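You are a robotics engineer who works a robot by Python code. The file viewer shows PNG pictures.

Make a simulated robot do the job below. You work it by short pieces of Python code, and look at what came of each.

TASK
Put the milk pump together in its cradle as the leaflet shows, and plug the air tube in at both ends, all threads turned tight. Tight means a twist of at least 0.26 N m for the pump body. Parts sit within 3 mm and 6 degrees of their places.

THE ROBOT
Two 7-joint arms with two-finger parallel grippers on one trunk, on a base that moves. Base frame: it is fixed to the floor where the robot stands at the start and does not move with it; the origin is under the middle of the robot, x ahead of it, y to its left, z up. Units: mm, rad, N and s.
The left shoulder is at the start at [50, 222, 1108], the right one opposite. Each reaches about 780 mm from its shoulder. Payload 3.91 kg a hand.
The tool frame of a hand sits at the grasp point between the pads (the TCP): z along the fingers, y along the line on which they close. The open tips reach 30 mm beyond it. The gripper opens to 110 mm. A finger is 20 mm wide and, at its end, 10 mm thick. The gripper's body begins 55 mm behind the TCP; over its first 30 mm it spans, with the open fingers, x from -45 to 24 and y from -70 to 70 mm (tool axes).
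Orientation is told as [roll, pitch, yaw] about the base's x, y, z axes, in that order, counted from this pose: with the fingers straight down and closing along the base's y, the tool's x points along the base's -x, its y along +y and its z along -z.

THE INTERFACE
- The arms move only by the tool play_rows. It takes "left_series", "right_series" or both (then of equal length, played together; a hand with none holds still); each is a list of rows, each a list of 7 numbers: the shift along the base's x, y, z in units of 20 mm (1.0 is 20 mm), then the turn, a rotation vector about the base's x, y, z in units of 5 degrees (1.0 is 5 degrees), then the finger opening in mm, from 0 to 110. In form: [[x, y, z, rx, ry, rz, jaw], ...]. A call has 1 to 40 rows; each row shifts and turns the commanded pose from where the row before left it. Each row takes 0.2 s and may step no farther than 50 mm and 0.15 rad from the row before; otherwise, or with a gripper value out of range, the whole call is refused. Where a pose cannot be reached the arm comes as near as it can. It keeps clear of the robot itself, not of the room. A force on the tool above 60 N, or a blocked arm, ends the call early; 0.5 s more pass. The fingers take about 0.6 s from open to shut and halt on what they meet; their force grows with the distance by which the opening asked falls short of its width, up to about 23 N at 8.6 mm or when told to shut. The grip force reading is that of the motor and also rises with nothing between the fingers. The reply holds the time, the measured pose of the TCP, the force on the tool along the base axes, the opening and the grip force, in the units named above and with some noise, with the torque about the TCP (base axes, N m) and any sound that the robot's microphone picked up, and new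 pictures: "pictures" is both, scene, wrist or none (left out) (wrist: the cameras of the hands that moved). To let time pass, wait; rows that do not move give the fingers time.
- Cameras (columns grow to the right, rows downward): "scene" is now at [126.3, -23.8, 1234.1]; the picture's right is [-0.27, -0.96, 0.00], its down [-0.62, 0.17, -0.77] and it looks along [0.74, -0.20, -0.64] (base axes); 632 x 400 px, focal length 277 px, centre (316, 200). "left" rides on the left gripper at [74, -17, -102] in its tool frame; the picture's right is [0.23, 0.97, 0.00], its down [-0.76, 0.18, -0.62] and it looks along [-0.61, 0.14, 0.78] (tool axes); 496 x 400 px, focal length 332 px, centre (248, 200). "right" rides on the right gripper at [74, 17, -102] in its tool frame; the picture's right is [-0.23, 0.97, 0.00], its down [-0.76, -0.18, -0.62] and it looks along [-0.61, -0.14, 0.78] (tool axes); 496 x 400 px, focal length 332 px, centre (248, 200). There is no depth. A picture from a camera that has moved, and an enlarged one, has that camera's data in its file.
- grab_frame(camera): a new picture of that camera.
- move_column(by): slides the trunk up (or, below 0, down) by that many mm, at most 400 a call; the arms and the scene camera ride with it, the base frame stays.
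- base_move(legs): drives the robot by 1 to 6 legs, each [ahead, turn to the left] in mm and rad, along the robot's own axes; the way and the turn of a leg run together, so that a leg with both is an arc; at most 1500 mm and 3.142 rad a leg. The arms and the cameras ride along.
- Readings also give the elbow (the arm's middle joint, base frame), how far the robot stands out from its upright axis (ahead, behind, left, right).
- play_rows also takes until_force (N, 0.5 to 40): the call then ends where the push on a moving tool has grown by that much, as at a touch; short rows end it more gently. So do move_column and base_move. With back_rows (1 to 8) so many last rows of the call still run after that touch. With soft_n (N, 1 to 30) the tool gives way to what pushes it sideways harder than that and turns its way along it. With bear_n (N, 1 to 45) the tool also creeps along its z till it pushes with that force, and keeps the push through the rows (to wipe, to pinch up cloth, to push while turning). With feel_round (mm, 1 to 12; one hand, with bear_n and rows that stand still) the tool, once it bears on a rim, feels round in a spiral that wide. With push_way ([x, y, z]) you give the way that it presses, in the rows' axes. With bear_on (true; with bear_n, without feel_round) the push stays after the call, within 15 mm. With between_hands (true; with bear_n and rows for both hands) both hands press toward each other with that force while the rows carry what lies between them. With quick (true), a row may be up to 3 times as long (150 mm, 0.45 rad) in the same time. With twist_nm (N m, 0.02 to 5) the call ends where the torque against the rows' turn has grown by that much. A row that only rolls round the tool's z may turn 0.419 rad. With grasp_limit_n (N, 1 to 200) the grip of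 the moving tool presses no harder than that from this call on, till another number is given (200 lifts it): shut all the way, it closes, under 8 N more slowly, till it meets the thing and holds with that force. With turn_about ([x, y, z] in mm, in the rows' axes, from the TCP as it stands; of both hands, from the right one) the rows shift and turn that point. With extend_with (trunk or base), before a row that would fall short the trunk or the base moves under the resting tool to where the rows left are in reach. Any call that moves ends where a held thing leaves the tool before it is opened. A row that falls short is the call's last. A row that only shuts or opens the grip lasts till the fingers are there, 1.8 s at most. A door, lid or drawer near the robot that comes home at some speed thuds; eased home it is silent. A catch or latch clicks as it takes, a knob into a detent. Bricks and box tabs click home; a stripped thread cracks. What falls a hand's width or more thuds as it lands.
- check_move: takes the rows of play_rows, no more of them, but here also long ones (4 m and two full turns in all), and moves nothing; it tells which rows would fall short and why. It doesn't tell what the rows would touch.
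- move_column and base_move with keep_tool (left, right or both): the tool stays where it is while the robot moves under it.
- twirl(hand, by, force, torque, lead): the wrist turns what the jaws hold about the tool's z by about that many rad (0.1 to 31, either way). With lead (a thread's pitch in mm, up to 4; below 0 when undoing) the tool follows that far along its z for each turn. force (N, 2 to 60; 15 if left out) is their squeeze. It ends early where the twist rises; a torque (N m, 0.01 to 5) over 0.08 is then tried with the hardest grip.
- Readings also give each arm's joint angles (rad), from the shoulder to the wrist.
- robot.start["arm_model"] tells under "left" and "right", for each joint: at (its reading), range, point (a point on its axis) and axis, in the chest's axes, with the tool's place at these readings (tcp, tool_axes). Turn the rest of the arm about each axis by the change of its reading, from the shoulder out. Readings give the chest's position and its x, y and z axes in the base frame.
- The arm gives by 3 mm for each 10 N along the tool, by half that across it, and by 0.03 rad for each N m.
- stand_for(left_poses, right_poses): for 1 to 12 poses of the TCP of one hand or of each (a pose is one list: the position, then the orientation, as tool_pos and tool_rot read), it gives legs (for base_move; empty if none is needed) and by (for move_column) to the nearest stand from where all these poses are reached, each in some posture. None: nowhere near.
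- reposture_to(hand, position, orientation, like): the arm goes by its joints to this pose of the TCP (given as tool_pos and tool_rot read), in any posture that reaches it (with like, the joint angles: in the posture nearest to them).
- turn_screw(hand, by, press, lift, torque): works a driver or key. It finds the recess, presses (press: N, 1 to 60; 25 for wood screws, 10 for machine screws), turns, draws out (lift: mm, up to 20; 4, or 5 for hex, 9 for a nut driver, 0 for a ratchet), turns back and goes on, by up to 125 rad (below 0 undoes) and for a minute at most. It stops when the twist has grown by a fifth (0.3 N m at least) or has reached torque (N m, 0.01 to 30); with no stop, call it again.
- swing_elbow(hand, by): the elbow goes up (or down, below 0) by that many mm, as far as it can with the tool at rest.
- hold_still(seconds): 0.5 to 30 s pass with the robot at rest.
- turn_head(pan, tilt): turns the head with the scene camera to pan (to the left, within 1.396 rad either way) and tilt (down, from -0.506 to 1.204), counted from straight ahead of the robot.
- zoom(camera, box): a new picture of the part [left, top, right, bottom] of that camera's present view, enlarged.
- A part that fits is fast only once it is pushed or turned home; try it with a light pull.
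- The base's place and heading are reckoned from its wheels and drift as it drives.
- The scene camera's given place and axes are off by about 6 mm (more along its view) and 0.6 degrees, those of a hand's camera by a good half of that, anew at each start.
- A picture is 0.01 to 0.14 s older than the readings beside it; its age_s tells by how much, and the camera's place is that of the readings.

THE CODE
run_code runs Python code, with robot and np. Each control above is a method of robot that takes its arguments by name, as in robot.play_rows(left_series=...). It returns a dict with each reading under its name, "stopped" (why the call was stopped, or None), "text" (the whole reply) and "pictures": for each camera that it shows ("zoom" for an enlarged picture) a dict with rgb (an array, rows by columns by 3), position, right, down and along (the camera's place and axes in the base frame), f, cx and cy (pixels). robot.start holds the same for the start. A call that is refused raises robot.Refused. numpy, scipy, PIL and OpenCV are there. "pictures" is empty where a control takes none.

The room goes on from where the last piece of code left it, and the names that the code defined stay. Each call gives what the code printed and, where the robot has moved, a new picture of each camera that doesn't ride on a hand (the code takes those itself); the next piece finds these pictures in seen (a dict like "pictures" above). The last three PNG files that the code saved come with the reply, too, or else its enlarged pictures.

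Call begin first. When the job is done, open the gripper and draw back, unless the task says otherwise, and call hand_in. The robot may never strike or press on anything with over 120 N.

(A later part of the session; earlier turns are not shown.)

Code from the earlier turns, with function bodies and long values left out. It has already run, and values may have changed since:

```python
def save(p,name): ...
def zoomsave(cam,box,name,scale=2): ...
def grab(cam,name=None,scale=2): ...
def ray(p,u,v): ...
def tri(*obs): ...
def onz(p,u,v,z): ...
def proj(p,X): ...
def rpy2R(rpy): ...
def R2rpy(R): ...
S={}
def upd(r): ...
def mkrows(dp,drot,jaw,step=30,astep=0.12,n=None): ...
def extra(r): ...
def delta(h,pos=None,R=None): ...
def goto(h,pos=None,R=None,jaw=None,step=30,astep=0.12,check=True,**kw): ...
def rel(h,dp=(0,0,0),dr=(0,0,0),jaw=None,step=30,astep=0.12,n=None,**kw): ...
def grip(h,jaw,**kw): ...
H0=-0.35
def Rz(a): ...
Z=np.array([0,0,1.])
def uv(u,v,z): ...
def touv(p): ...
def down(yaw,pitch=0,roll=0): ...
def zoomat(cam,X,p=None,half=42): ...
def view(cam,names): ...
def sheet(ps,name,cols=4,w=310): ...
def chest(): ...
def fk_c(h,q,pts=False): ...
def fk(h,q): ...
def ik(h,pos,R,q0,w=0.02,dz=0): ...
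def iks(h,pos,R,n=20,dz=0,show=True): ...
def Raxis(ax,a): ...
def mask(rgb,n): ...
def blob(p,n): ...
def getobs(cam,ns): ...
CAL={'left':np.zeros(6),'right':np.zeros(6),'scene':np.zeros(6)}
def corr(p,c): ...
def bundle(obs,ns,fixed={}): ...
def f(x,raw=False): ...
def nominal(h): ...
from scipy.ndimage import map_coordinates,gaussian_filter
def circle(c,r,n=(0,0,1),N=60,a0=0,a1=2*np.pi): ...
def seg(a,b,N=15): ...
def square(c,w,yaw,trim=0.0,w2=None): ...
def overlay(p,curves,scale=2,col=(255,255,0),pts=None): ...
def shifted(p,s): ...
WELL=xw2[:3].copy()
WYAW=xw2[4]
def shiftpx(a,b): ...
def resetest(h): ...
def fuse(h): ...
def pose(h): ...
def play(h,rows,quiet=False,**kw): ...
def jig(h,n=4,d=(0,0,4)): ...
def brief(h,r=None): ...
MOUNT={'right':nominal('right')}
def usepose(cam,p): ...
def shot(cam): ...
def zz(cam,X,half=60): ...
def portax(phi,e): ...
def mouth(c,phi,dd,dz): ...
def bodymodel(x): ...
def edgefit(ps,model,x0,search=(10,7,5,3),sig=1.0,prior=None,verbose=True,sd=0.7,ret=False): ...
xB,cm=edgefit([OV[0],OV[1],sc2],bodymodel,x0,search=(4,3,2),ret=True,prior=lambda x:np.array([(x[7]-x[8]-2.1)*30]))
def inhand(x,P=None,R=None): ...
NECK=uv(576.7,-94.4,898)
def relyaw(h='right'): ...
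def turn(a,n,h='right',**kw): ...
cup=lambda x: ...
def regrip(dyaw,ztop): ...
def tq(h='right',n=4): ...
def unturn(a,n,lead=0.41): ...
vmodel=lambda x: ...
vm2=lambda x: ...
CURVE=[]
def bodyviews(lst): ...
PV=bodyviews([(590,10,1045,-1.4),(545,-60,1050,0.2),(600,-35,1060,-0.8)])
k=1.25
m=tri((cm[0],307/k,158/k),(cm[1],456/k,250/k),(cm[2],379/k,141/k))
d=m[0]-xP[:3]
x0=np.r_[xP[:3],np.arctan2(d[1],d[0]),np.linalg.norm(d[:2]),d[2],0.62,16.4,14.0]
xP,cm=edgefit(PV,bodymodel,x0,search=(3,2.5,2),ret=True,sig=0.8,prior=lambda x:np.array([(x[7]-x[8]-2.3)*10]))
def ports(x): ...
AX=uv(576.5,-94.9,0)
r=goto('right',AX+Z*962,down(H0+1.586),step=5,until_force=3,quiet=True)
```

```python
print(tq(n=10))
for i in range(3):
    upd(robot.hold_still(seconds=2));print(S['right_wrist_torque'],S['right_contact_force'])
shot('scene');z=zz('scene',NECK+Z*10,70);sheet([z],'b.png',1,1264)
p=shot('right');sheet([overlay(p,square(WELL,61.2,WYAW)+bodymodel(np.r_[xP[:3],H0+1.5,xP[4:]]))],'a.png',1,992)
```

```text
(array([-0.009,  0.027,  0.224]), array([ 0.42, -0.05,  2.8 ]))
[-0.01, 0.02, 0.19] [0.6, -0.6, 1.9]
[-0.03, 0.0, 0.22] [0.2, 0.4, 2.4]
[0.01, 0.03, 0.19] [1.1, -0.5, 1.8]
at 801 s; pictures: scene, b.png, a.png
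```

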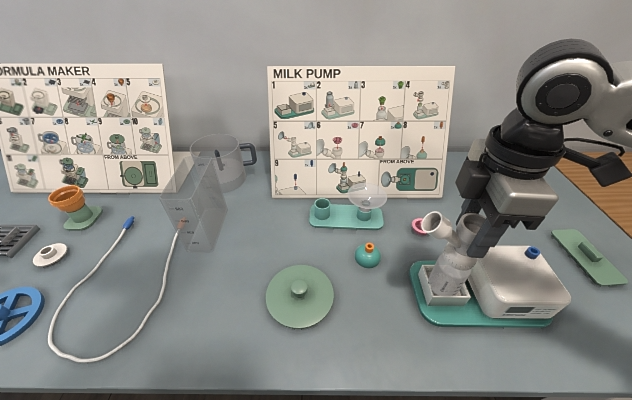

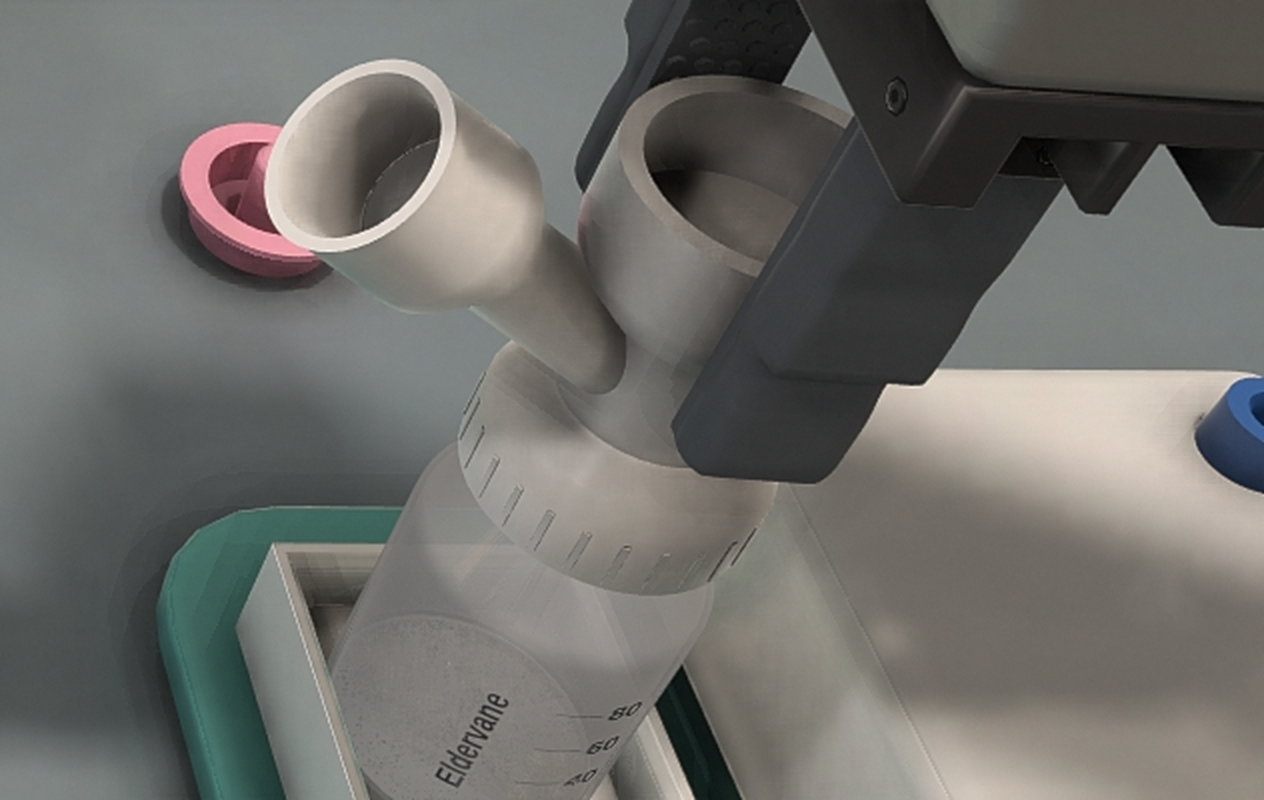

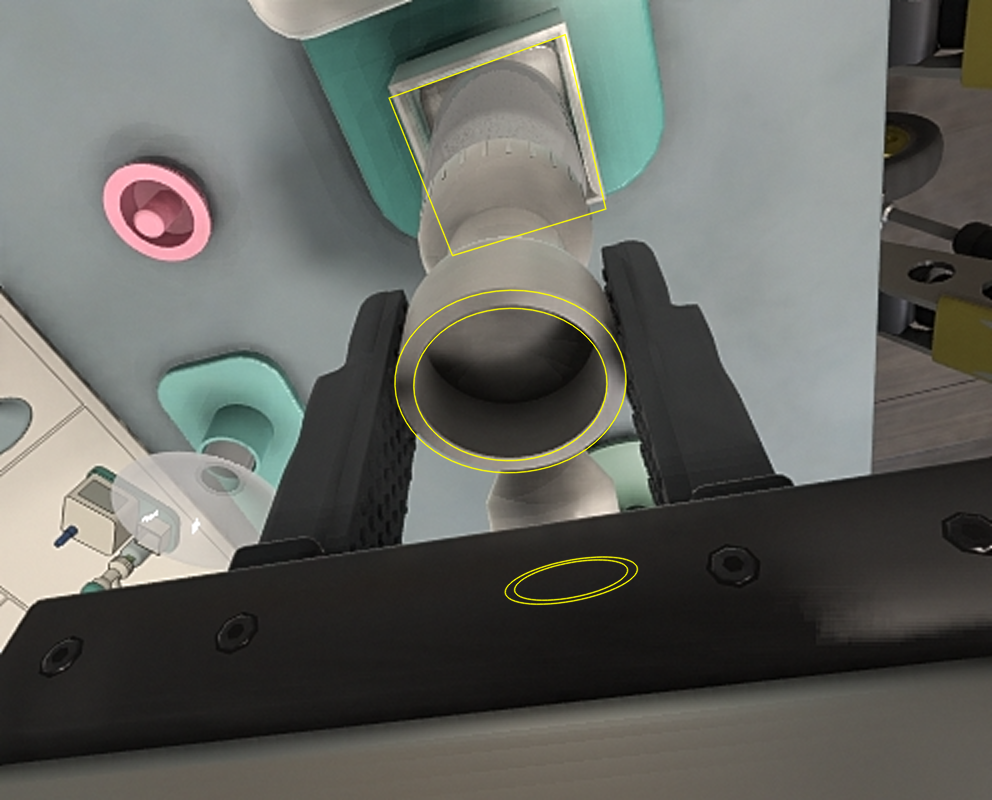

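```python
for i in range(2):
    play('right',[[0,0,0,0,0,float(np.degrees(-0.009)/5),0]],quiet=True)
    print('hand yaw %.3f'%(S['right_tool_rot'][2]-H0),S['right_wrist_torque'])
    for j in range(2): upd(robot.hold_still(seconds=0.5));print('   ',S['right_wrist_torque'])
for i in range(9):
    play('right',[[0,0,0,0,0,float(np.degrees(0.01)/5),0]],quiet=True)
    T,F=tq(n=2);print('back: hand yaw %.3f'%(S['right_tool_rot'][2]-H0),T)
    if T[2]<-0.06: break
```

```text
hand yaw 1.471 [0.04, 0.03, 0.4]
    [-0.01, 0.01, 0.31]
    [-0.02, 0.01, 0.28]
hand yaw 1.465 [0.03, 0.03, 0.39]
    [0.0, 0.03, 0.34]
    [0.0, -0.01, 0.31]
back: hand yaw 1.460 [0.065 0.    0.06 ]
back: hand yaw 1.467 [ 0.025  0.045 -0.03 ]
back: hand yaw 1.472 [ 0.06  0.16 -0.01]
back: hand yaw 1.482 [ 0.025  0.14  -0.04 ]
back: hand yaw 1.494 [0.025 0.09  0.02 ]
back: hand yaw 1.501 [0.075 0.175 0.   ]
back: hand yaw 1.515 [0.025 0.06  0.   ]
back: hand yaw 1.526 [ 0.055  0.    -0.02 ]
back: hand yaw 1.530 [ 0.04   0.015 -0.05 ]
at 817 s; pictures: scene
```

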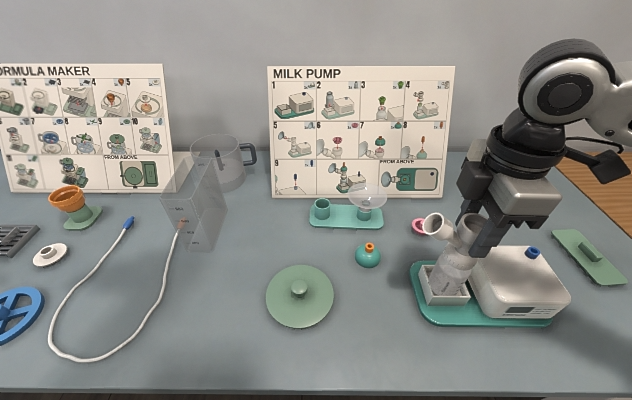

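```python
grip('right',66,quiet=True);rel('right',(0,0,75),step=15,quiet=True)
PV=bodyviews([(545,-60,1050,0.2),(600,-35,1060,-0.8),(590,10,1045,-1.4)])
x0=xP.copy();x0[3]=H0+1.545
xP,cm=edgefit(PV,lambda x:bodymodel(np.r_[x,xP[4:]]),x0[:4],search=(8,5,3,2),ret=True,sig=0.8)
xP,cm=edgefit(PV,bodymodel,np.r_[xP,x0[4:]],search=(3,2),ret=True,sig=0.8,prior=lambda x:np.array([(x[7]-x[8]-2.3)*10]))
print(touv(xP[:3]),'az',xP[3]-H0,'target',WYAW+np.pi/2-H0,'elev',np.degrees(xP[6]))
sheet([overlay(p,ports(xP)) for p in cm],'a.png',2,620)
SV=[]
goto('right',uv(640,40,1040),down(H0-0.5),quiet=True)
for (u,v,z,yaw) in [(740,90,970,-0.9),(690,20,965,0.2),(735,-60,970,1.3)]:
    goto('right',uv(u,v,z),down(H0+yaw),quiet=True);jig('right',2)
    shot('right');SV.append(zz('right',uv(770,15,845),115))
sheet(SV,'b.png',2,620)
```

```text
fit [ 508.823 -287.11   963.663    1.186] median res px 0.24 n 705 shifts [-0.6  0.1  0.3  0.1 -0.5 -0.6]
fit [ 508.919 -287.173  963.485    1.186   61.584    0.079    0.667   16.505   14.138] median res px 0.18 n 705 shifts [-0.5  0.1  0.4  0.1 -0.4 -0.7]
[576.535 -95.255 963.485] az 1.5362579494725477 target 1.556273024233056 elev 38.21037498157961
at 851 s; pictures: scene, a.png, b.png
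```

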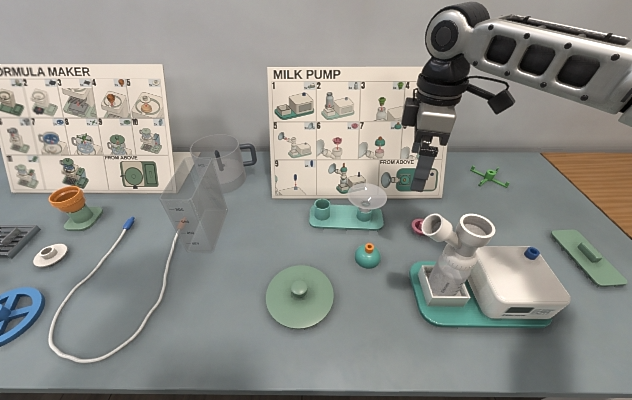

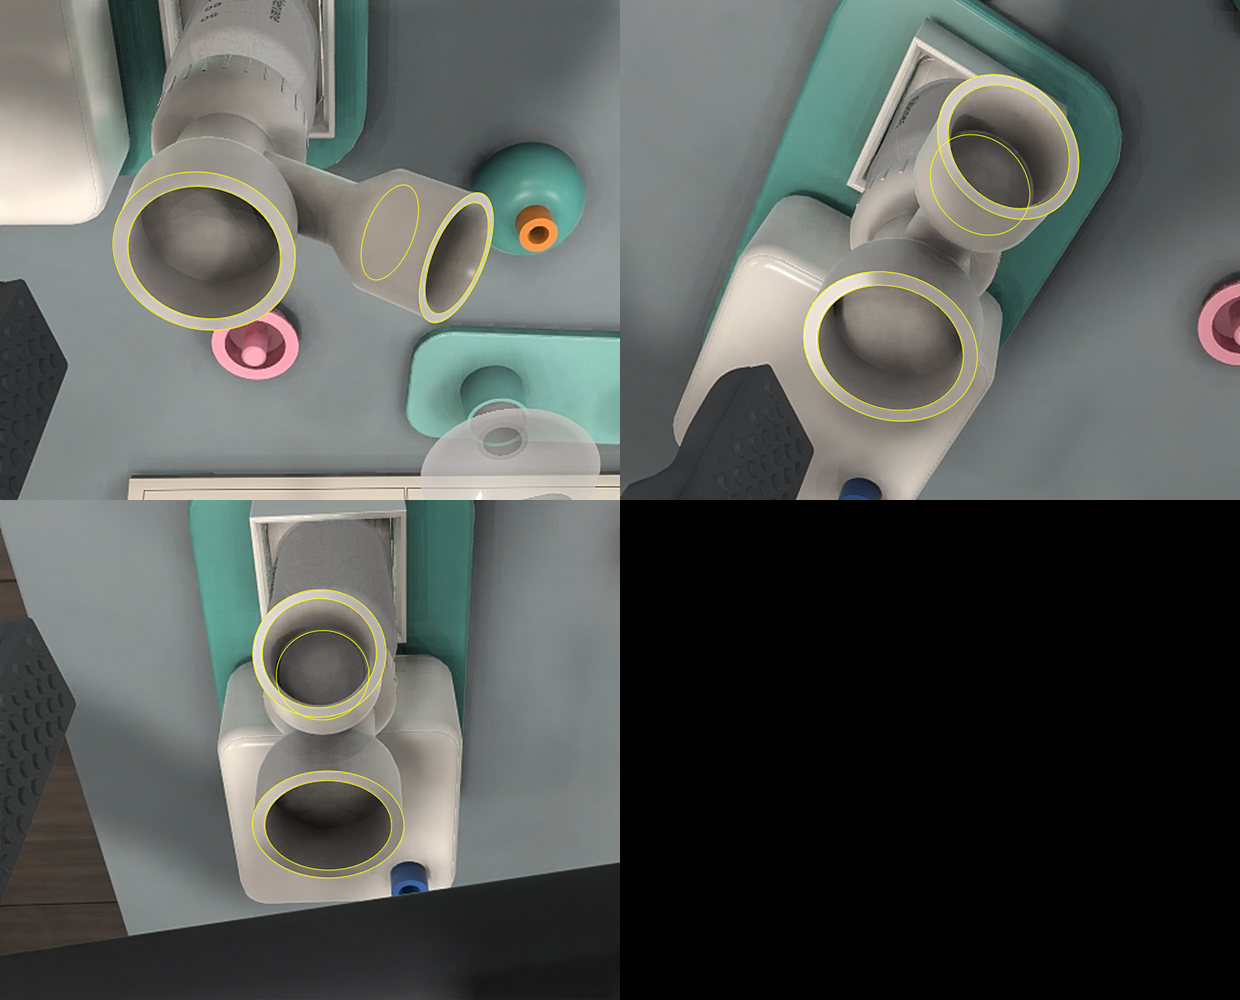

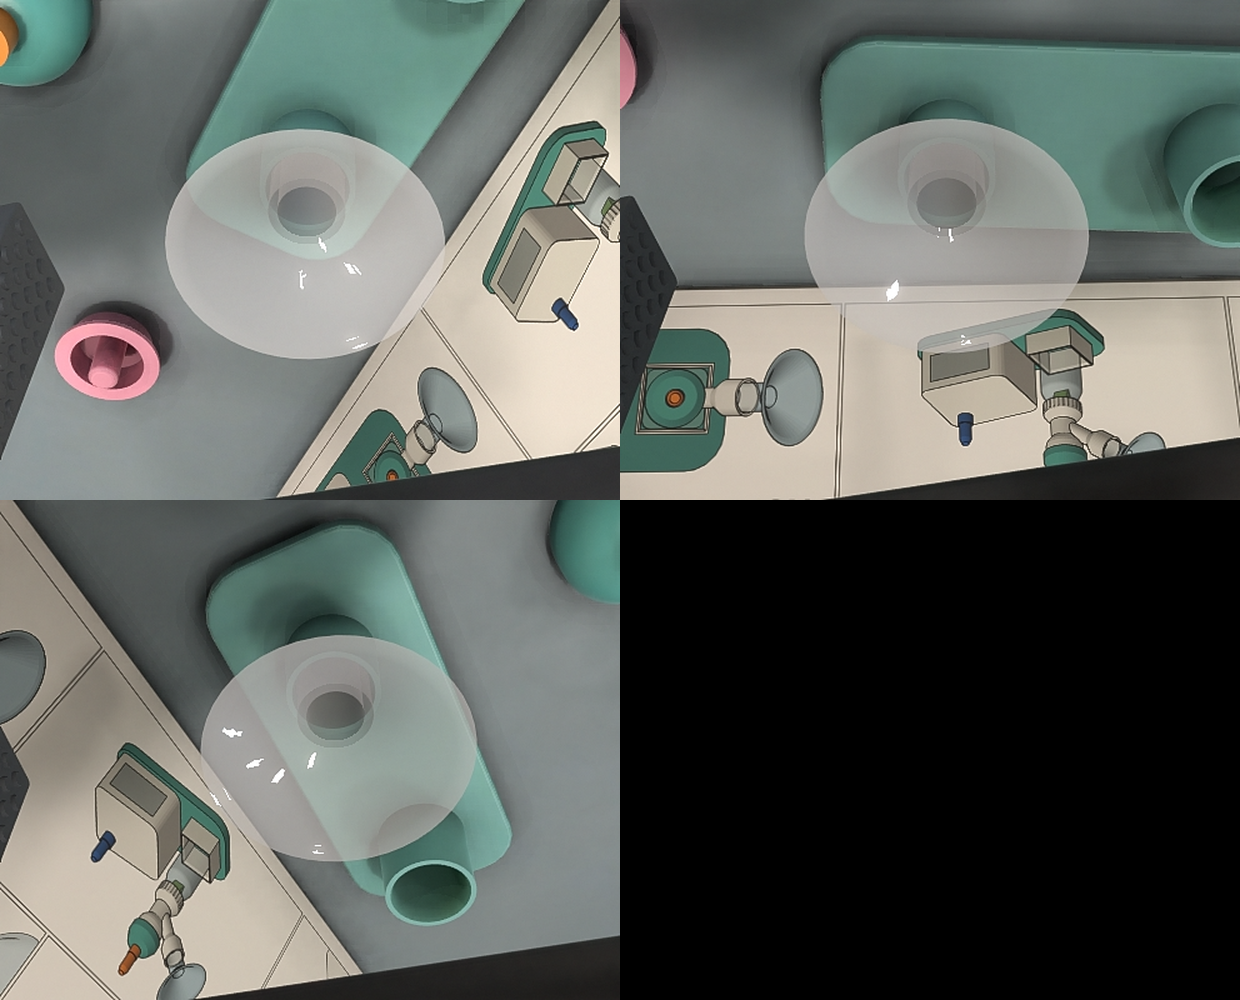

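```python
k=1.25
a=tri((SV[0],305/k,244/k),(SV[1],327/k,236/k),(SV[2],339/k,248/k));print('rim',a,touv(a[0]))
b=tri((SV[0],307/k,210/k),(SV[1],326/k,203/k),(SV[2],335/k,217/k));print('throat',b,touv(b[0]))
c=tri((SV[0],307/k,185/k),(SV[1],326/k,177/k),(SV[2],334/k,190/k));print('stand top',c,touv(c[0]))
xS,cm=edgefit(SV,lambda x:[circle(x[:3],x[3],[x[4],x[5],1],90)],np.r_[a[0],38,0,0],search=(8,5,3),ret=True);print(touv(xS[:3]))
n=np.array([xS[4],xS[5],1])
sheet([overlay(p,[circle(xS[:3],xS[3],n),circle(b[0],12),circle(c[0],15)]) for p in cm],'a.png',2,620)
goto('right',uv(650,-150,1060),down(H0+0.5),quiet=True)
shot('scene');z=zz('scene',uv(770,15,825),45);sheet([z],'b.png',1,1264)
```

```text
rim (array([ 722.972, -246.4  ,  844.662]), [0.4, 0.3, 0.6]) [763.631  16.444 844.662]
throat (array([ 723.404, -246.449,  825.762]), [0.2, 0.1, 0.2]) [764.053  16.546 825.762]
stand top (array([ 723.095, -246.543,  809.843]), [0.3, 0.3, 0.5]) [763.795  16.353 809.843]
fit [ 721.869 -246.587  847.39    41.062    0.094   -0.016] median res px 0.49 n 168 shifts [-0.4 -0.4 -0.2  0.1 -0.3  0.2]
[762.658  15.89  847.39 ]
at 853 s; pictures: scene, a.png, b.png
```

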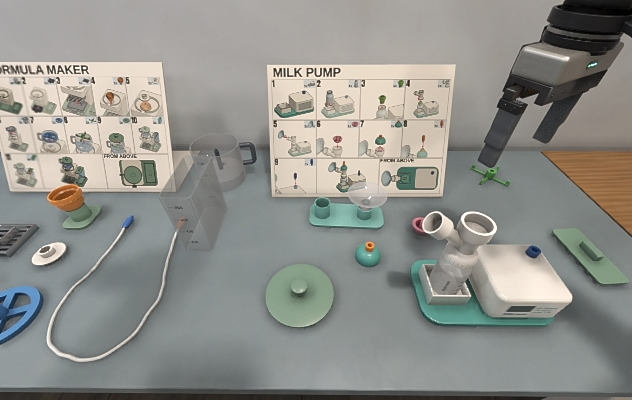

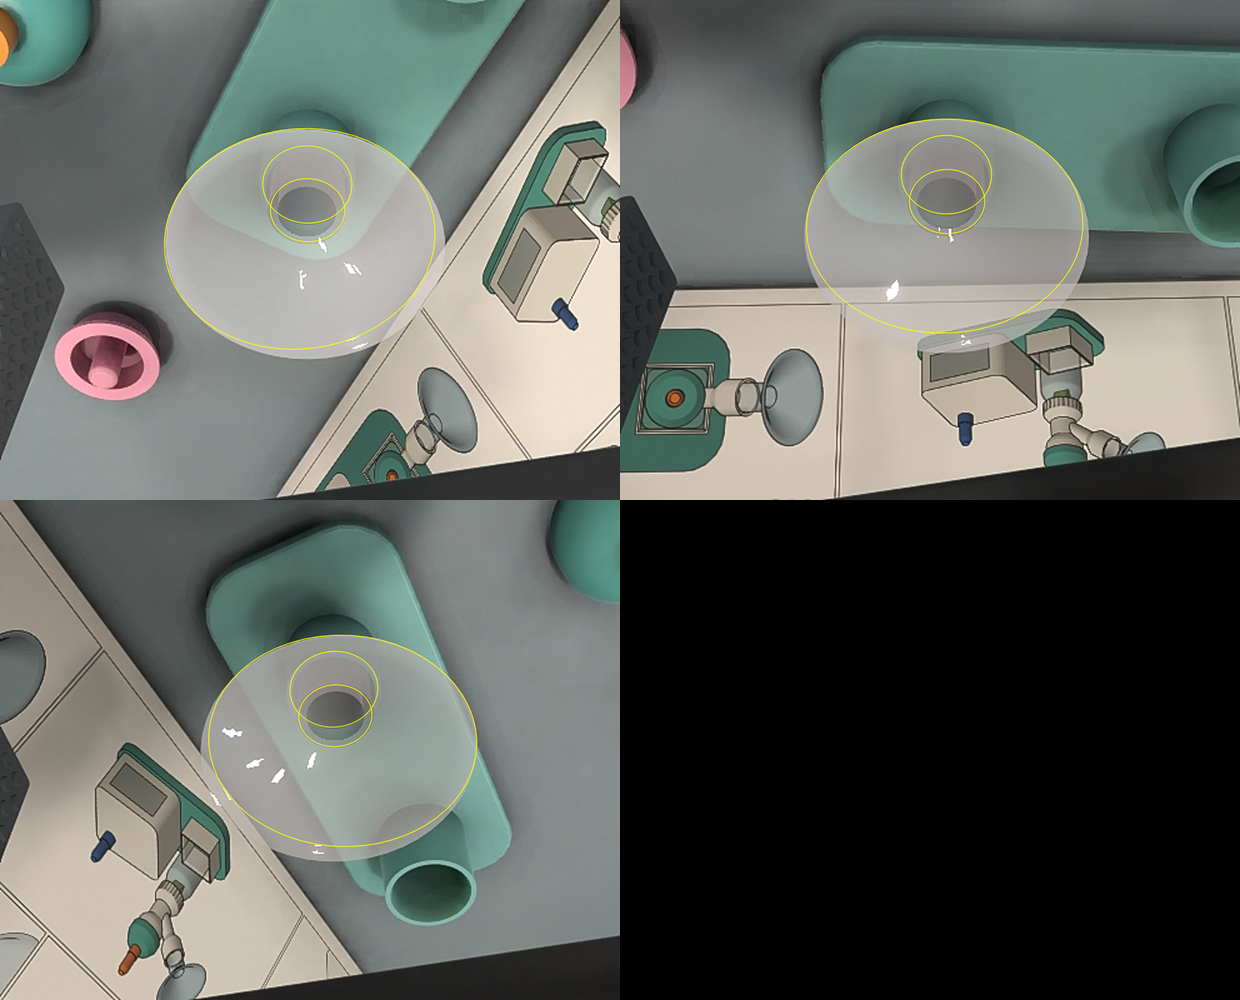

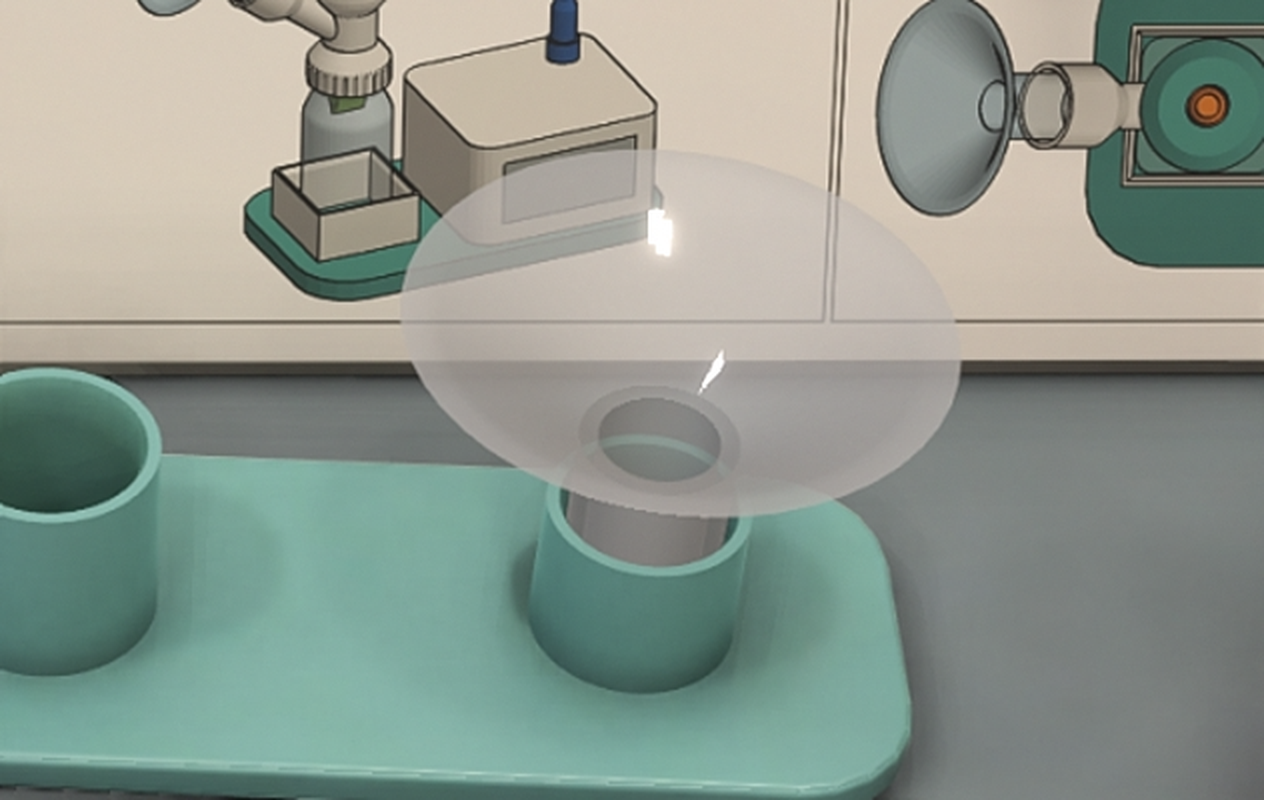

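```python
xS,cm=edgefit(SV,lambda x:[circle(x[:3],x[3],[x[4],x[5],1],90)],np.r_[a[0]+Z*1,42.6,0,0],search=(4,3,2),ret=True);print(touv(xS[:3]))
sheet([overlay(p,[circle(xS[:3],xS[3],[xS[4],xS[5],1]),circle(b[0],12),circle(c[0],15)]) for p in cm],'a.png',2,620)
AZ=xP[3];EL=np.radians(38);PA=portax(AZ,EL);MOUTH=mouth(xP[:3],AZ,xP[4],xP[5]);print(touv(MOUTH))
def toolR(zdir,xhint):
    z=np.asarray(zdir,float);z=z/np.linalg.norm(z);x=np.asarray(xhint,float)-z*(z@xhint);x/=np.linalg.norm(x);return np.stack([x,np.cross(z,x),z],1)
for e in (38,55,65):
  for sgn in(1,-1):
    R=toolR(-portax(AZ,np.radians(e)),sgn*portax(AZ,np.radians(e-90)))
    print('hand elev',e,'camera','below' if sgn>0 else 'above')
    for dd in(40,85):
        s=iks('right',MOUTH+PA*dd,R,n=14)
print(S['right_joint angles'])
```

```text
fit [ 722.897 -245.953  847.059   42.437    0.001    0.046] median res px 0.44 n 87 shifts [-0.1 -0.2 -0.   0.4  0.1 -0.2]
[763.406  16.838 847.059]
[578.662 -33.708 963.564]
hand elev 38 camera below
   [ 2.13  -0.012 -2.236  1.705 -1.157  1.824 -0.193] margin 0.18 elbow [ 506.236  -78.184 1267.162]
   [ 2.174 -0.047 -2.285  1.705  2.028 -1.773  2.924] margin 0.08 elbow [ 499.472  -68.259 1277.08 ]
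   [ 2.176 -0.104 -2.195  1.593 -1.076  1.881 -0.24 ] margin 0.13 elbow [ 496.64   -50.365 1277.548]
hand elev 38 camera above
   [ 2.109  0.005 -2.211  1.705  1.964 -1.851 -0.181] margin 0.16 elbow [ 509.349  -82.909 1262.04 ]
   [ 2.199 -0.07  -2.315  1.705 -1.087  1.74   2.908] margin 0.09 elbow [ 495.051  -61.678 1282.74 ]
   [ 2.242 -0.155 -2.27   1.593 -1.007  1.807  2.857] margin 0.14 elbow [ 484.49   -36.195 1291.042]
   [ 2.151 -0.086 -2.167  1.593  2.041 -1.909 -0.224] margin 0.10 elbow [ 500.777  -55.226 1272.17 ]
hand elev 55 camera below
   [ 2.134  0.203 -2.117  1.813 -1.196  1.689 -0.193] margin 0.32 elbow [ 501.951 -140.554 1268.47 ]
   [ 2.186  0.097 -2.083  1.706 -1.097  1.727 -0.222] margin 0.28 elbow [ 496.337 -108.78  1283.561]
hand elev 55 camera above
   [ 2.105  0.22  -2.083  1.813  1.922 -1.721 -0.181] margin 0.29 elbow [ 505.255 -145.279 1261.076]
   [ 2.237  0.133 -2.234  1.813 -1.103  1.573  2.896] margin 0.11 elbow [ 488.404 -120.991 1293.607]
   [ 2.15   0.116 -2.042  1.706  2.014 -1.764 -0.203] margin 0.24 elbow [ 501.331 -114.133 1275.147]
   [ 2.29   0.03  -2.201  1.706 -0.995  1.616  2.855] margin 0.15 elbow [ 479.45   -89.917 1307.143]
hand elev 65 camera below
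   [ 2.104  0.342 -2.033  1.873 -1.232  1.625 -0.201] margin 0.38 elbow [ 497.862 -180.265 1257.51 ]
   [ 2.161  0.228 -2.006  1.772 -1.126  1.65  -0.215] margin 0.36 elbow [ 495.914 -146.94  1276.361]
hand elev 65 camera above
   [ 2.071  0.357 -1.996  1.874  1.886 -1.659 -0.189] margin 0.35 elbow [ 500.83  -184.215 1249.346]
   [ 2.222  0.276 -2.17   1.874 -1.136  1.5    2.89 ] margin 0.11 elbow [ 484.981 -162.282 1287.087]
   [ 2.121  0.245 -1.96   1.772  1.982 -1.69  -0.197] margin 0.32 elbow [ 500.841 -151.752 1266.491]
   [ 2.291  0.156 -2.156  1.772 -1.008  1.517  2.853] margin 0.15 elbow [ 477.316 -127.019 1307.075]
[1.838, 0.93, -1.501, 1.66, 1.756, -1.836, 0.248]
at 853 s; pictures: a.png
```

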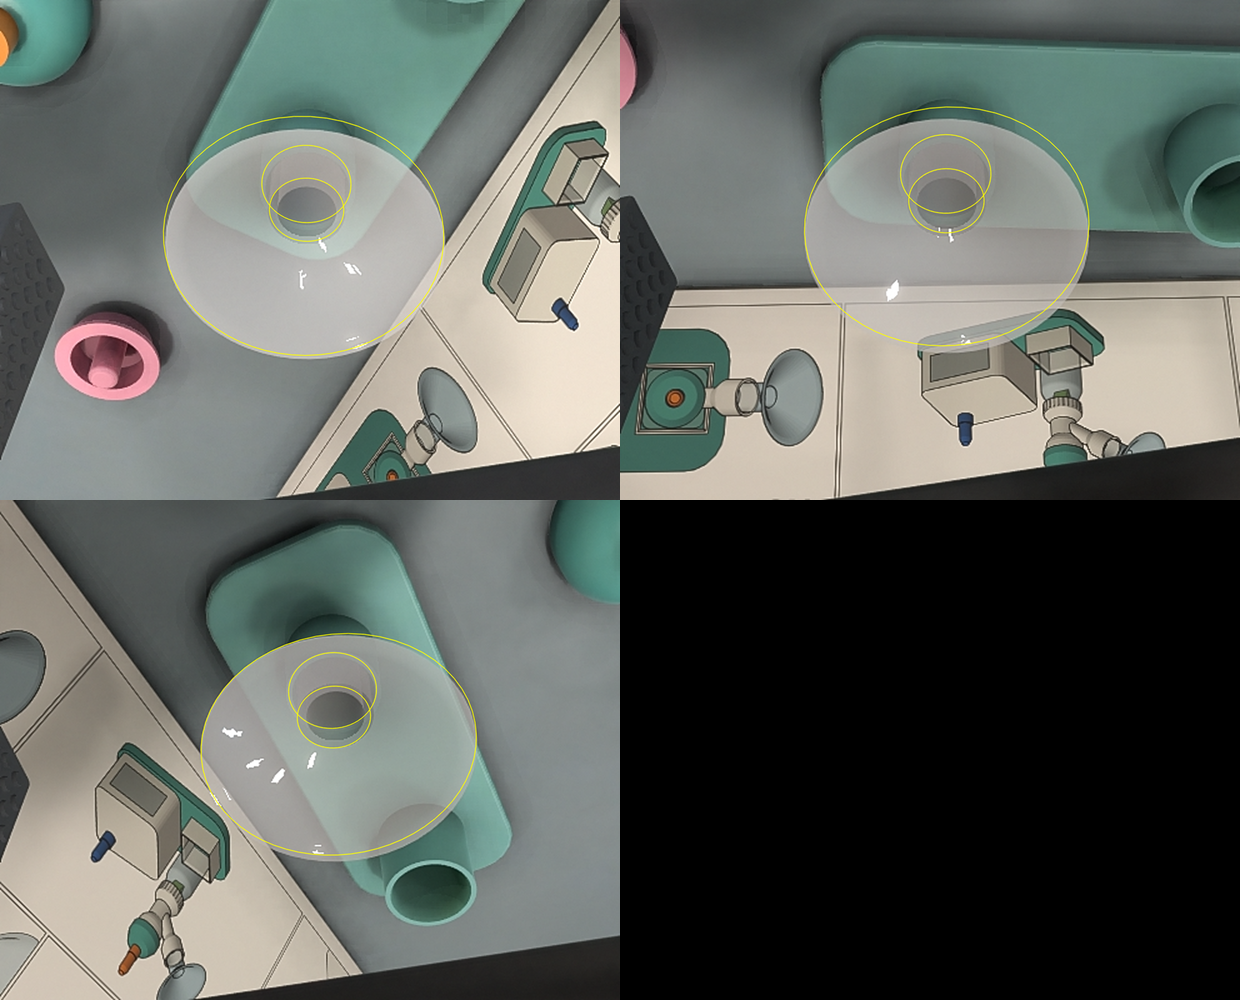

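```python
xS,cm=edgefit(SV,lambda x:[circle(x[:3],x[3],[0,0,1],90)],np.r_[uv(764,16.5,849),41.2],search=(9,6,4,3,2),ret=True);print(touv(xS[:3]))
SH=xS[:3].copy()
goto('right',uv(720,-20,1030),down(H0),quiet=True)
goto('right',np.r_[SH[:2],915],down(H0),jaw=102,step=20,quiet=True);jig('right',3)
shot('right');z=zz('right',SH,130)
xs,cm2=edgefit([z],lambda x:[circle(x[:3],xS[3],[0,0,1],90)],SH,search=(9,6,4,3,2),ret=True,sd=0.01);print(touv(xs))
sheet([overlay(p,[circle(xS[:3],xS[3])]) for p in cm]+[overlay(z,[circle(xs,xS[3])])],'a.png',2,620)
```

```text
fit [ 723.161 -246.724  850.428   42.017] median res px 0.23 n 254 shifts [-0.3 -0.2 -0.3 -0.1 -0.3  0.3]
[763.919  16.204 850.428]
fit [ 723.263 -246.746  850.95 ] median res px 0.22 n 90 shifts [0. 0.]
[764.022  16.219 850.95 ]
at 861 s; pictures: scene, a.png
```

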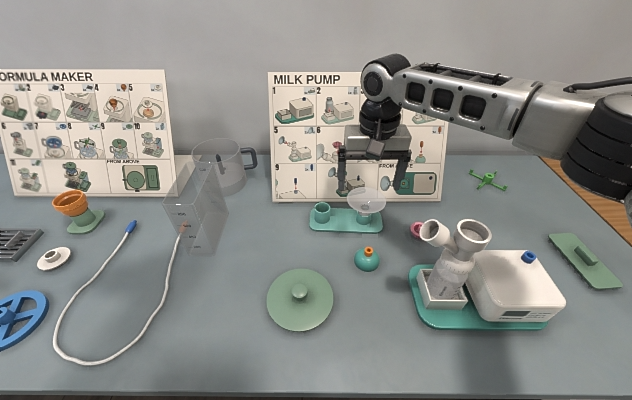

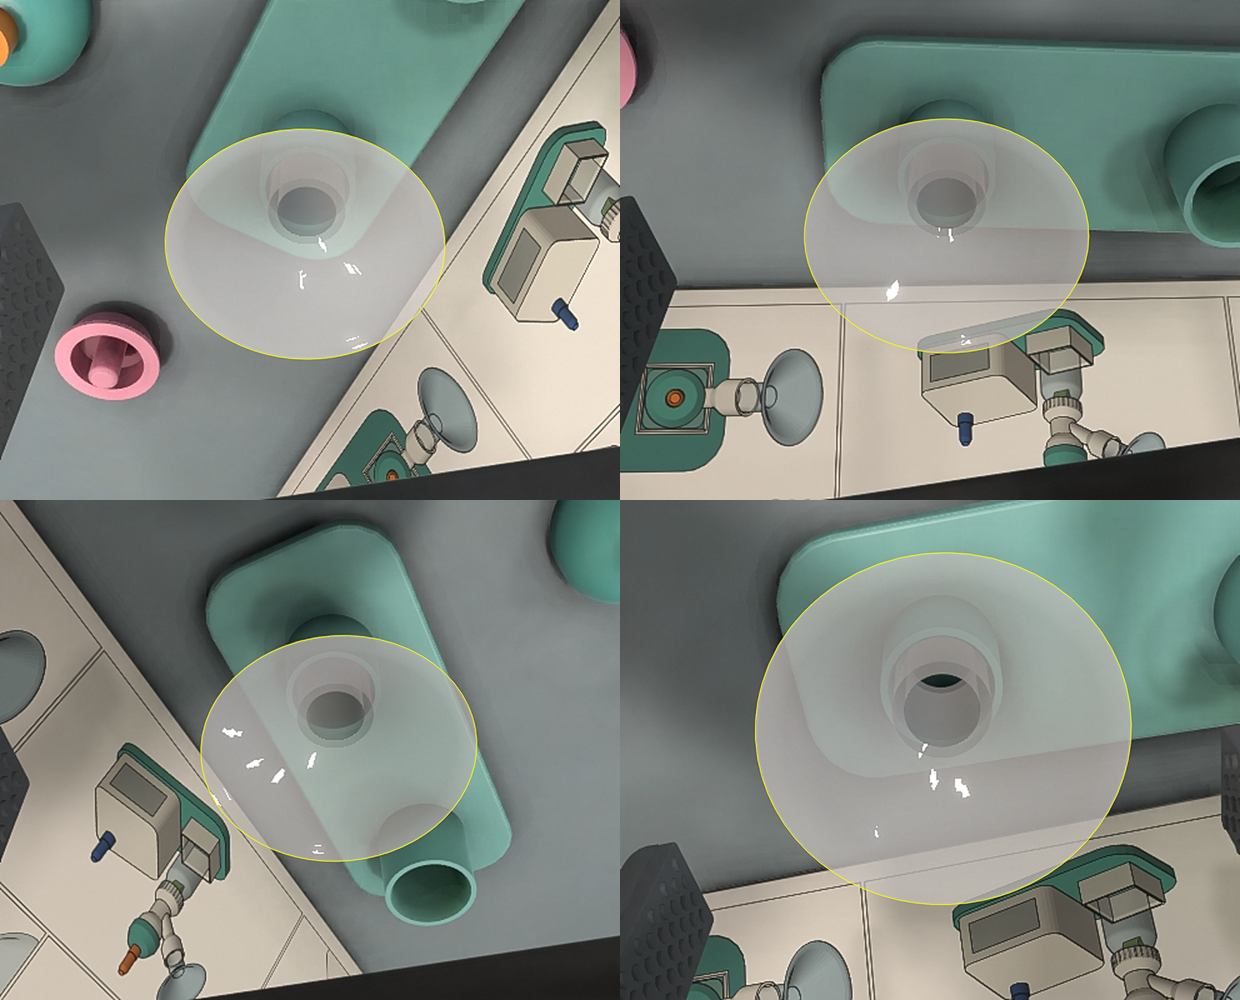

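```python
SH=uv(764,16.2,850.7)
r=goto('right',np.r_[SH[:2],857],down(H0),step=6,until_force=3);assert not r['stopped']
goto('right',np.r_[SH[:2],857],down(H0),quiet=True)
grip('right',0,grasp_limit_n=6);grip('right',0,grasp_limit_n=20)
r=rel('right',(0,0,32),step=3,until_force=4)
rel('right',(0,0,50),step=10,quiet=True);jig('right',2)
shot('right');Pt,Rt=pose('right');z=zz('right',Pt-Z*15,150)
def shmodel(x):
    c=Pt+Rt@x[:3];n=Rt@np.array([x[3],x[4],-1]);n=n/np.linalg.norm(n);return [circle(c,42,n,90)]
def shfull(x):
    c=Pt+Rt@x[:3];n=Rt@np.array([x[3],x[4],-1]);n=n/np.linalg.norm(n);return [circle(c,42,n,90),circle(c-25*n,12.3,n),circle(c-64*n,12,n)]
sheet([overlay(z,shfull(np.array([0,0,6.3,0,0])))],'a.png',1,992)
shot('scene');zs=zz('scene',Pt-Z*30,50);sheet([zs],'b.png',1,1264)
```

```text
>> right joints allow a turn about the tool's z of: [2.269, -3.665]
right uvz [764.1  16.4 857.1] rot [ 0.006 -0.004 -0.356] F [0.8 0.3 0.1] T [ 0.01 -0.01  0.  ] gap 102.1 grip 0.0 stop None
  >> right joints allow a turn about the tool's z of: [2.269, -3.665]
right uvz [763.7  16.3 856.8] rot [ 0.     0.003 -0.35 ] F [ 0.2 -0.5 -0.1] T [ 0.   -0.01  0.  ] gap 83.0 grip 4.1 stop None
  >> right joints allow a turn about the tool's z of: [2.269, -3.665]
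right uvz [763.7  16.3 856.8] rot [ 0.     0.003 -0.35 ] F [ 0.2 -0.1  0.5] T [-0.02 -0.01 -0.02] gap 82.1 grip 16.6 stop None
  >> right joints allow a turn about the tool's z of: [2.269, -3.665]
right uvz [763.6  16.4 888.7] rot [ 0.     0.004 -0.35 ] F [-0.5  0.8 -0.2] T [-0.01  0.03  0.01] gap 81.2 grip 17.6 stop None
at 879 s; pictures: scene, a.png, b.png
```

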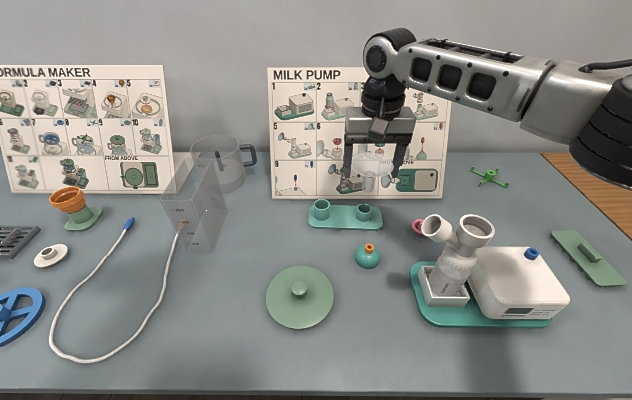

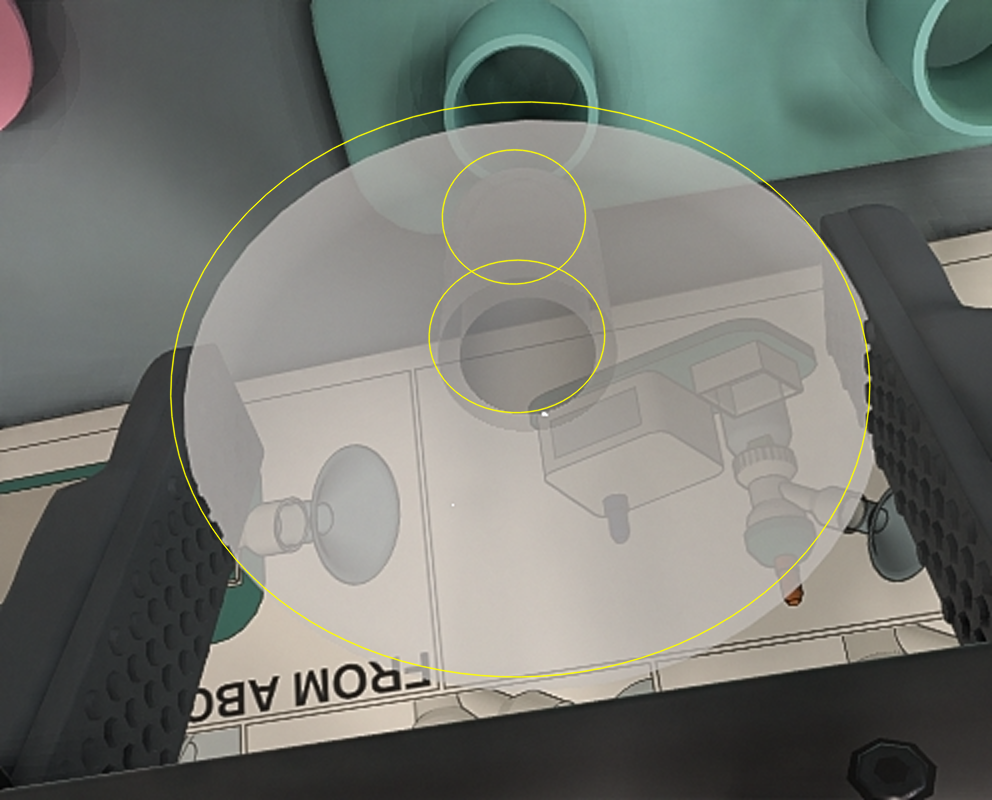

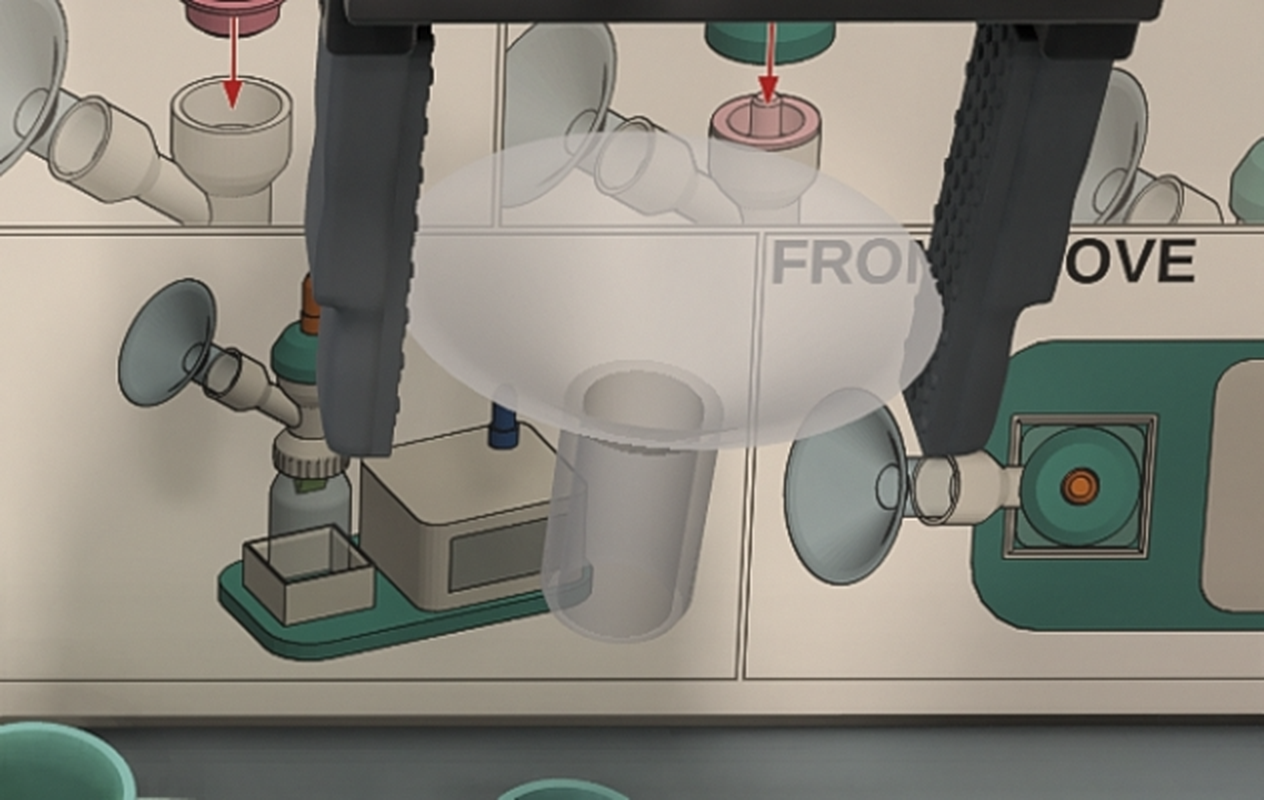

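```python
def toolcam(cam,p):
    t,B=MOUNT[cam];q=dict(p);q['position']=t.copy();q['right'],q['down'],q['along']=B.T;return corr(q,CAL[cam])
def shT(x,full=False):
    c=np.asarray(x[:3]);n=np.array([x[3],x[4],-1]);n=n/np.linalg.norm(n)
    cs=[circle(c,42,n,90),circle(c-x[5]*n,x[6],n)]
    return cs+[circle(c-64*n,12,n)] if full else cs
zt=toolcam('right',z)
xh=edgefit([zt],lambda x:shT(np.r_[x,25,12.3])[:1],[-2,0.8,6.3,0,0],search=(9,6,4,3,2),sd=0.01)
xh=edgefit([zt],shT,np.r_[xh,25,12.3],search=(4,3,2),sd=0.01)
def enh(p,g=3):
    q=dict(p);a=p['rgb'].astype(float);m=gaussian_filter(a,(25,25,0));q['rgb']=np.clip((a-m)*g+m*0.6+50,0,255).astype(np.uint8);return q
sheet([overlay(enh(zt),shT(xh,True))],'a.png',1,992);sheet([overlay(enh(zt,5),[])],'b.png',1,992)
```

```text
fit [-1.933  1.114  5.233  0.003  0.005] median res px 0.17 n 77 shifts [-0. -0.]
fit [-1.913  1.114  5.227  0.002  0.005 23.98  12.476] median res px 0.18 n 132 shifts [ 0. -0.]
at 879 s; pictures: a.png, b.png
```

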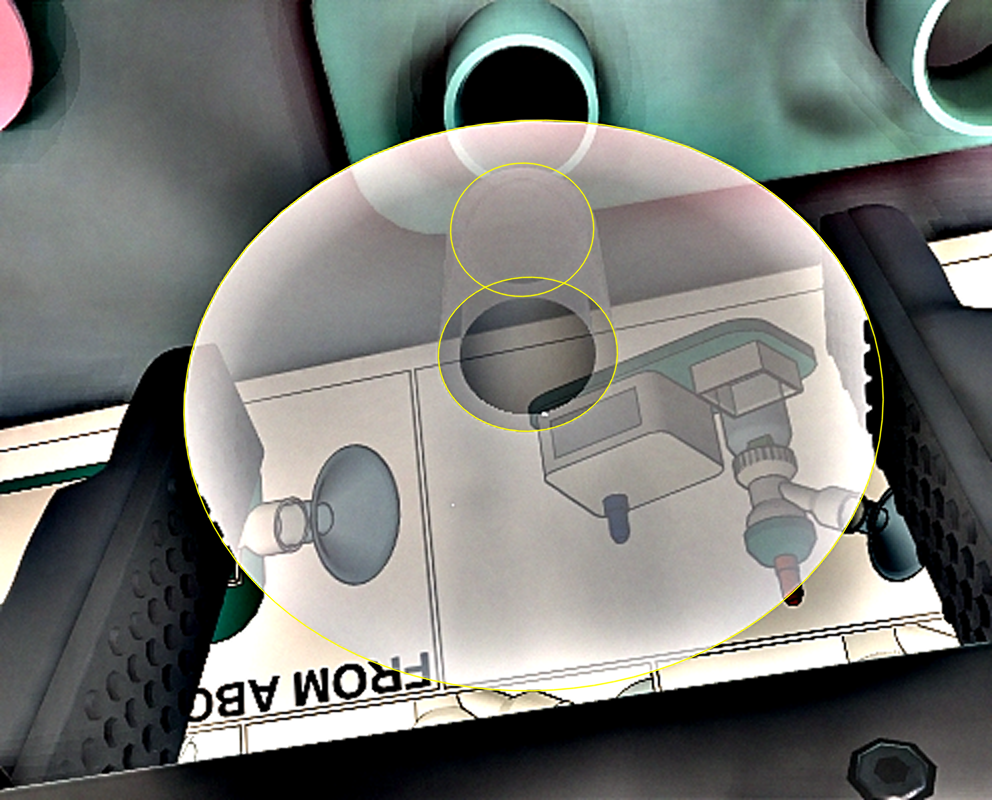

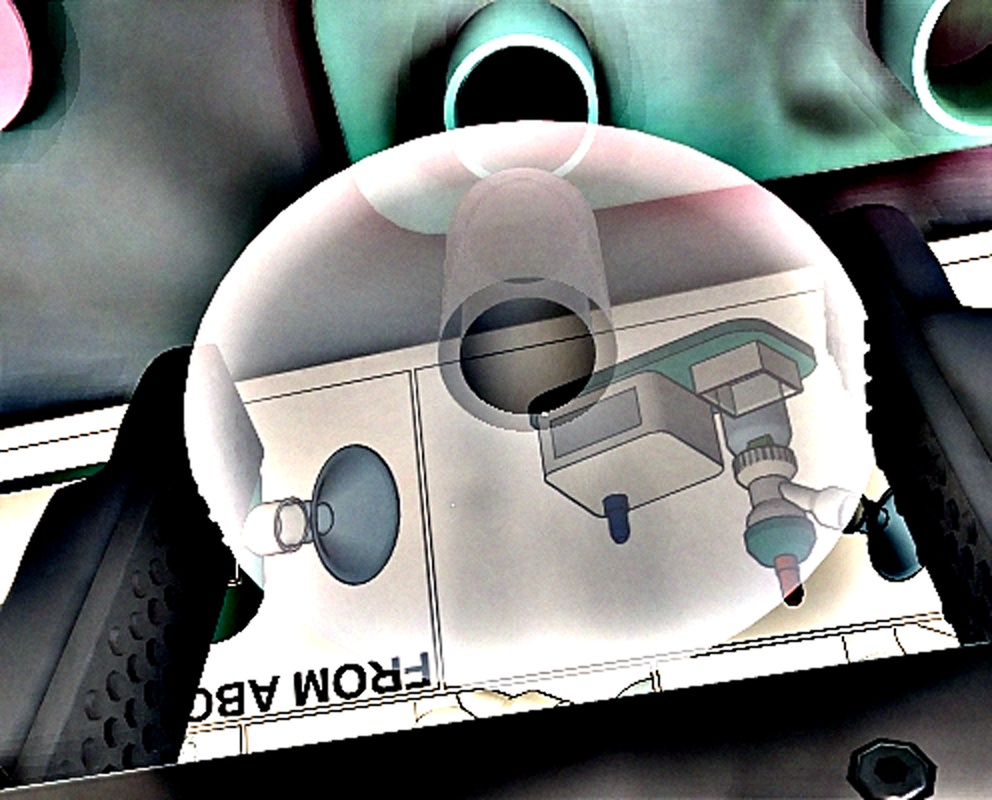

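```python
RI=toolR(-PA,Z)
def shpose(gap,R=None):
    R=RI if R is None else R
    return MOUTH+PA*(64+gap)-R@xh[:3]
r=upd(robot.move_column(by=60));resetest('left');resetest('right');print(S['chest position'])
goto('right',uv(640,70,1060),down(H0+0.8),step=20,quiet=True)
goto('right',shpose(60)+Z*15,down(AZ),step=20,quiet=True)
goto('right',shpose(60),RI,astep=0.08);print(S['right_joint angles'])
goto('right',shpose(12),RI,step=10);jig('right',3,PA*4);goto('right',shpose(12),RI);print(S['right_joint angles'])
shot('right');Pt,Rt=pose('right');z=zz('right',Pt+Rt@[0,0,25],150)
zt=toolcam('right',z);xh2=edgefit([zt],shT,xh,search=(5,3,2),sd=0.01)
W=lambda cs:[Pt+c@Rt.T for c in cs]
sheet([overlay(enh(z,2),ports(xP)+W(shT(xh2,True)))],'a.png',1,992)
shot('scene');zs=zz('scene',MOUTH+PA*20,70);sheet([zs],'b.png',1,1264)
```

```text
[233.3, 51.2, 1189.1]
  >> right joints allow a turn about the tool's z of: [2.094, -2.793]
right uvz [ 583.2   66.3 1044.7] rot [-0.003  0.909  1.18 ] F [0.4 0.8 0.1] T [ 0.01 -0.02 -0.04] gap 81.1 grip 17.5 stop None
[1.981, -0.164, -2.117, 1.471, 1.962, -1.958, -0.155]
  >> right joints allow a turn about the tool's z of: [2.793, -2.793]
right uvz [ 582.1   29.  1015.3] rot [-0.005  0.909  1.18 ] F [ 0.1 -0.7  0.2] T [-0.01  0.    0.04] gap 81.1 grip 17.2 stop None
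  >> right joints allow a turn about the tool's z of: [2.793, -2.793]
right uvz [ 581.9   29.  1015.1] rot [0.012 0.909 1.201] F [ 0.2 -1.7 -0.8] T [ 0.01  0.   -0.03] gap 81.1 grip 17.1 stop None
[1.955, -0.079, -2.18, 1.59, 1.906, -1.874, -0.131]
fit [-1.957  1.154  5.294  0.005  0.005 23.958 12.47 ] median res px 0.23 n 126 shifts [-0.  0.]
at 898 s; pictures: scene, a.png, b.png
```

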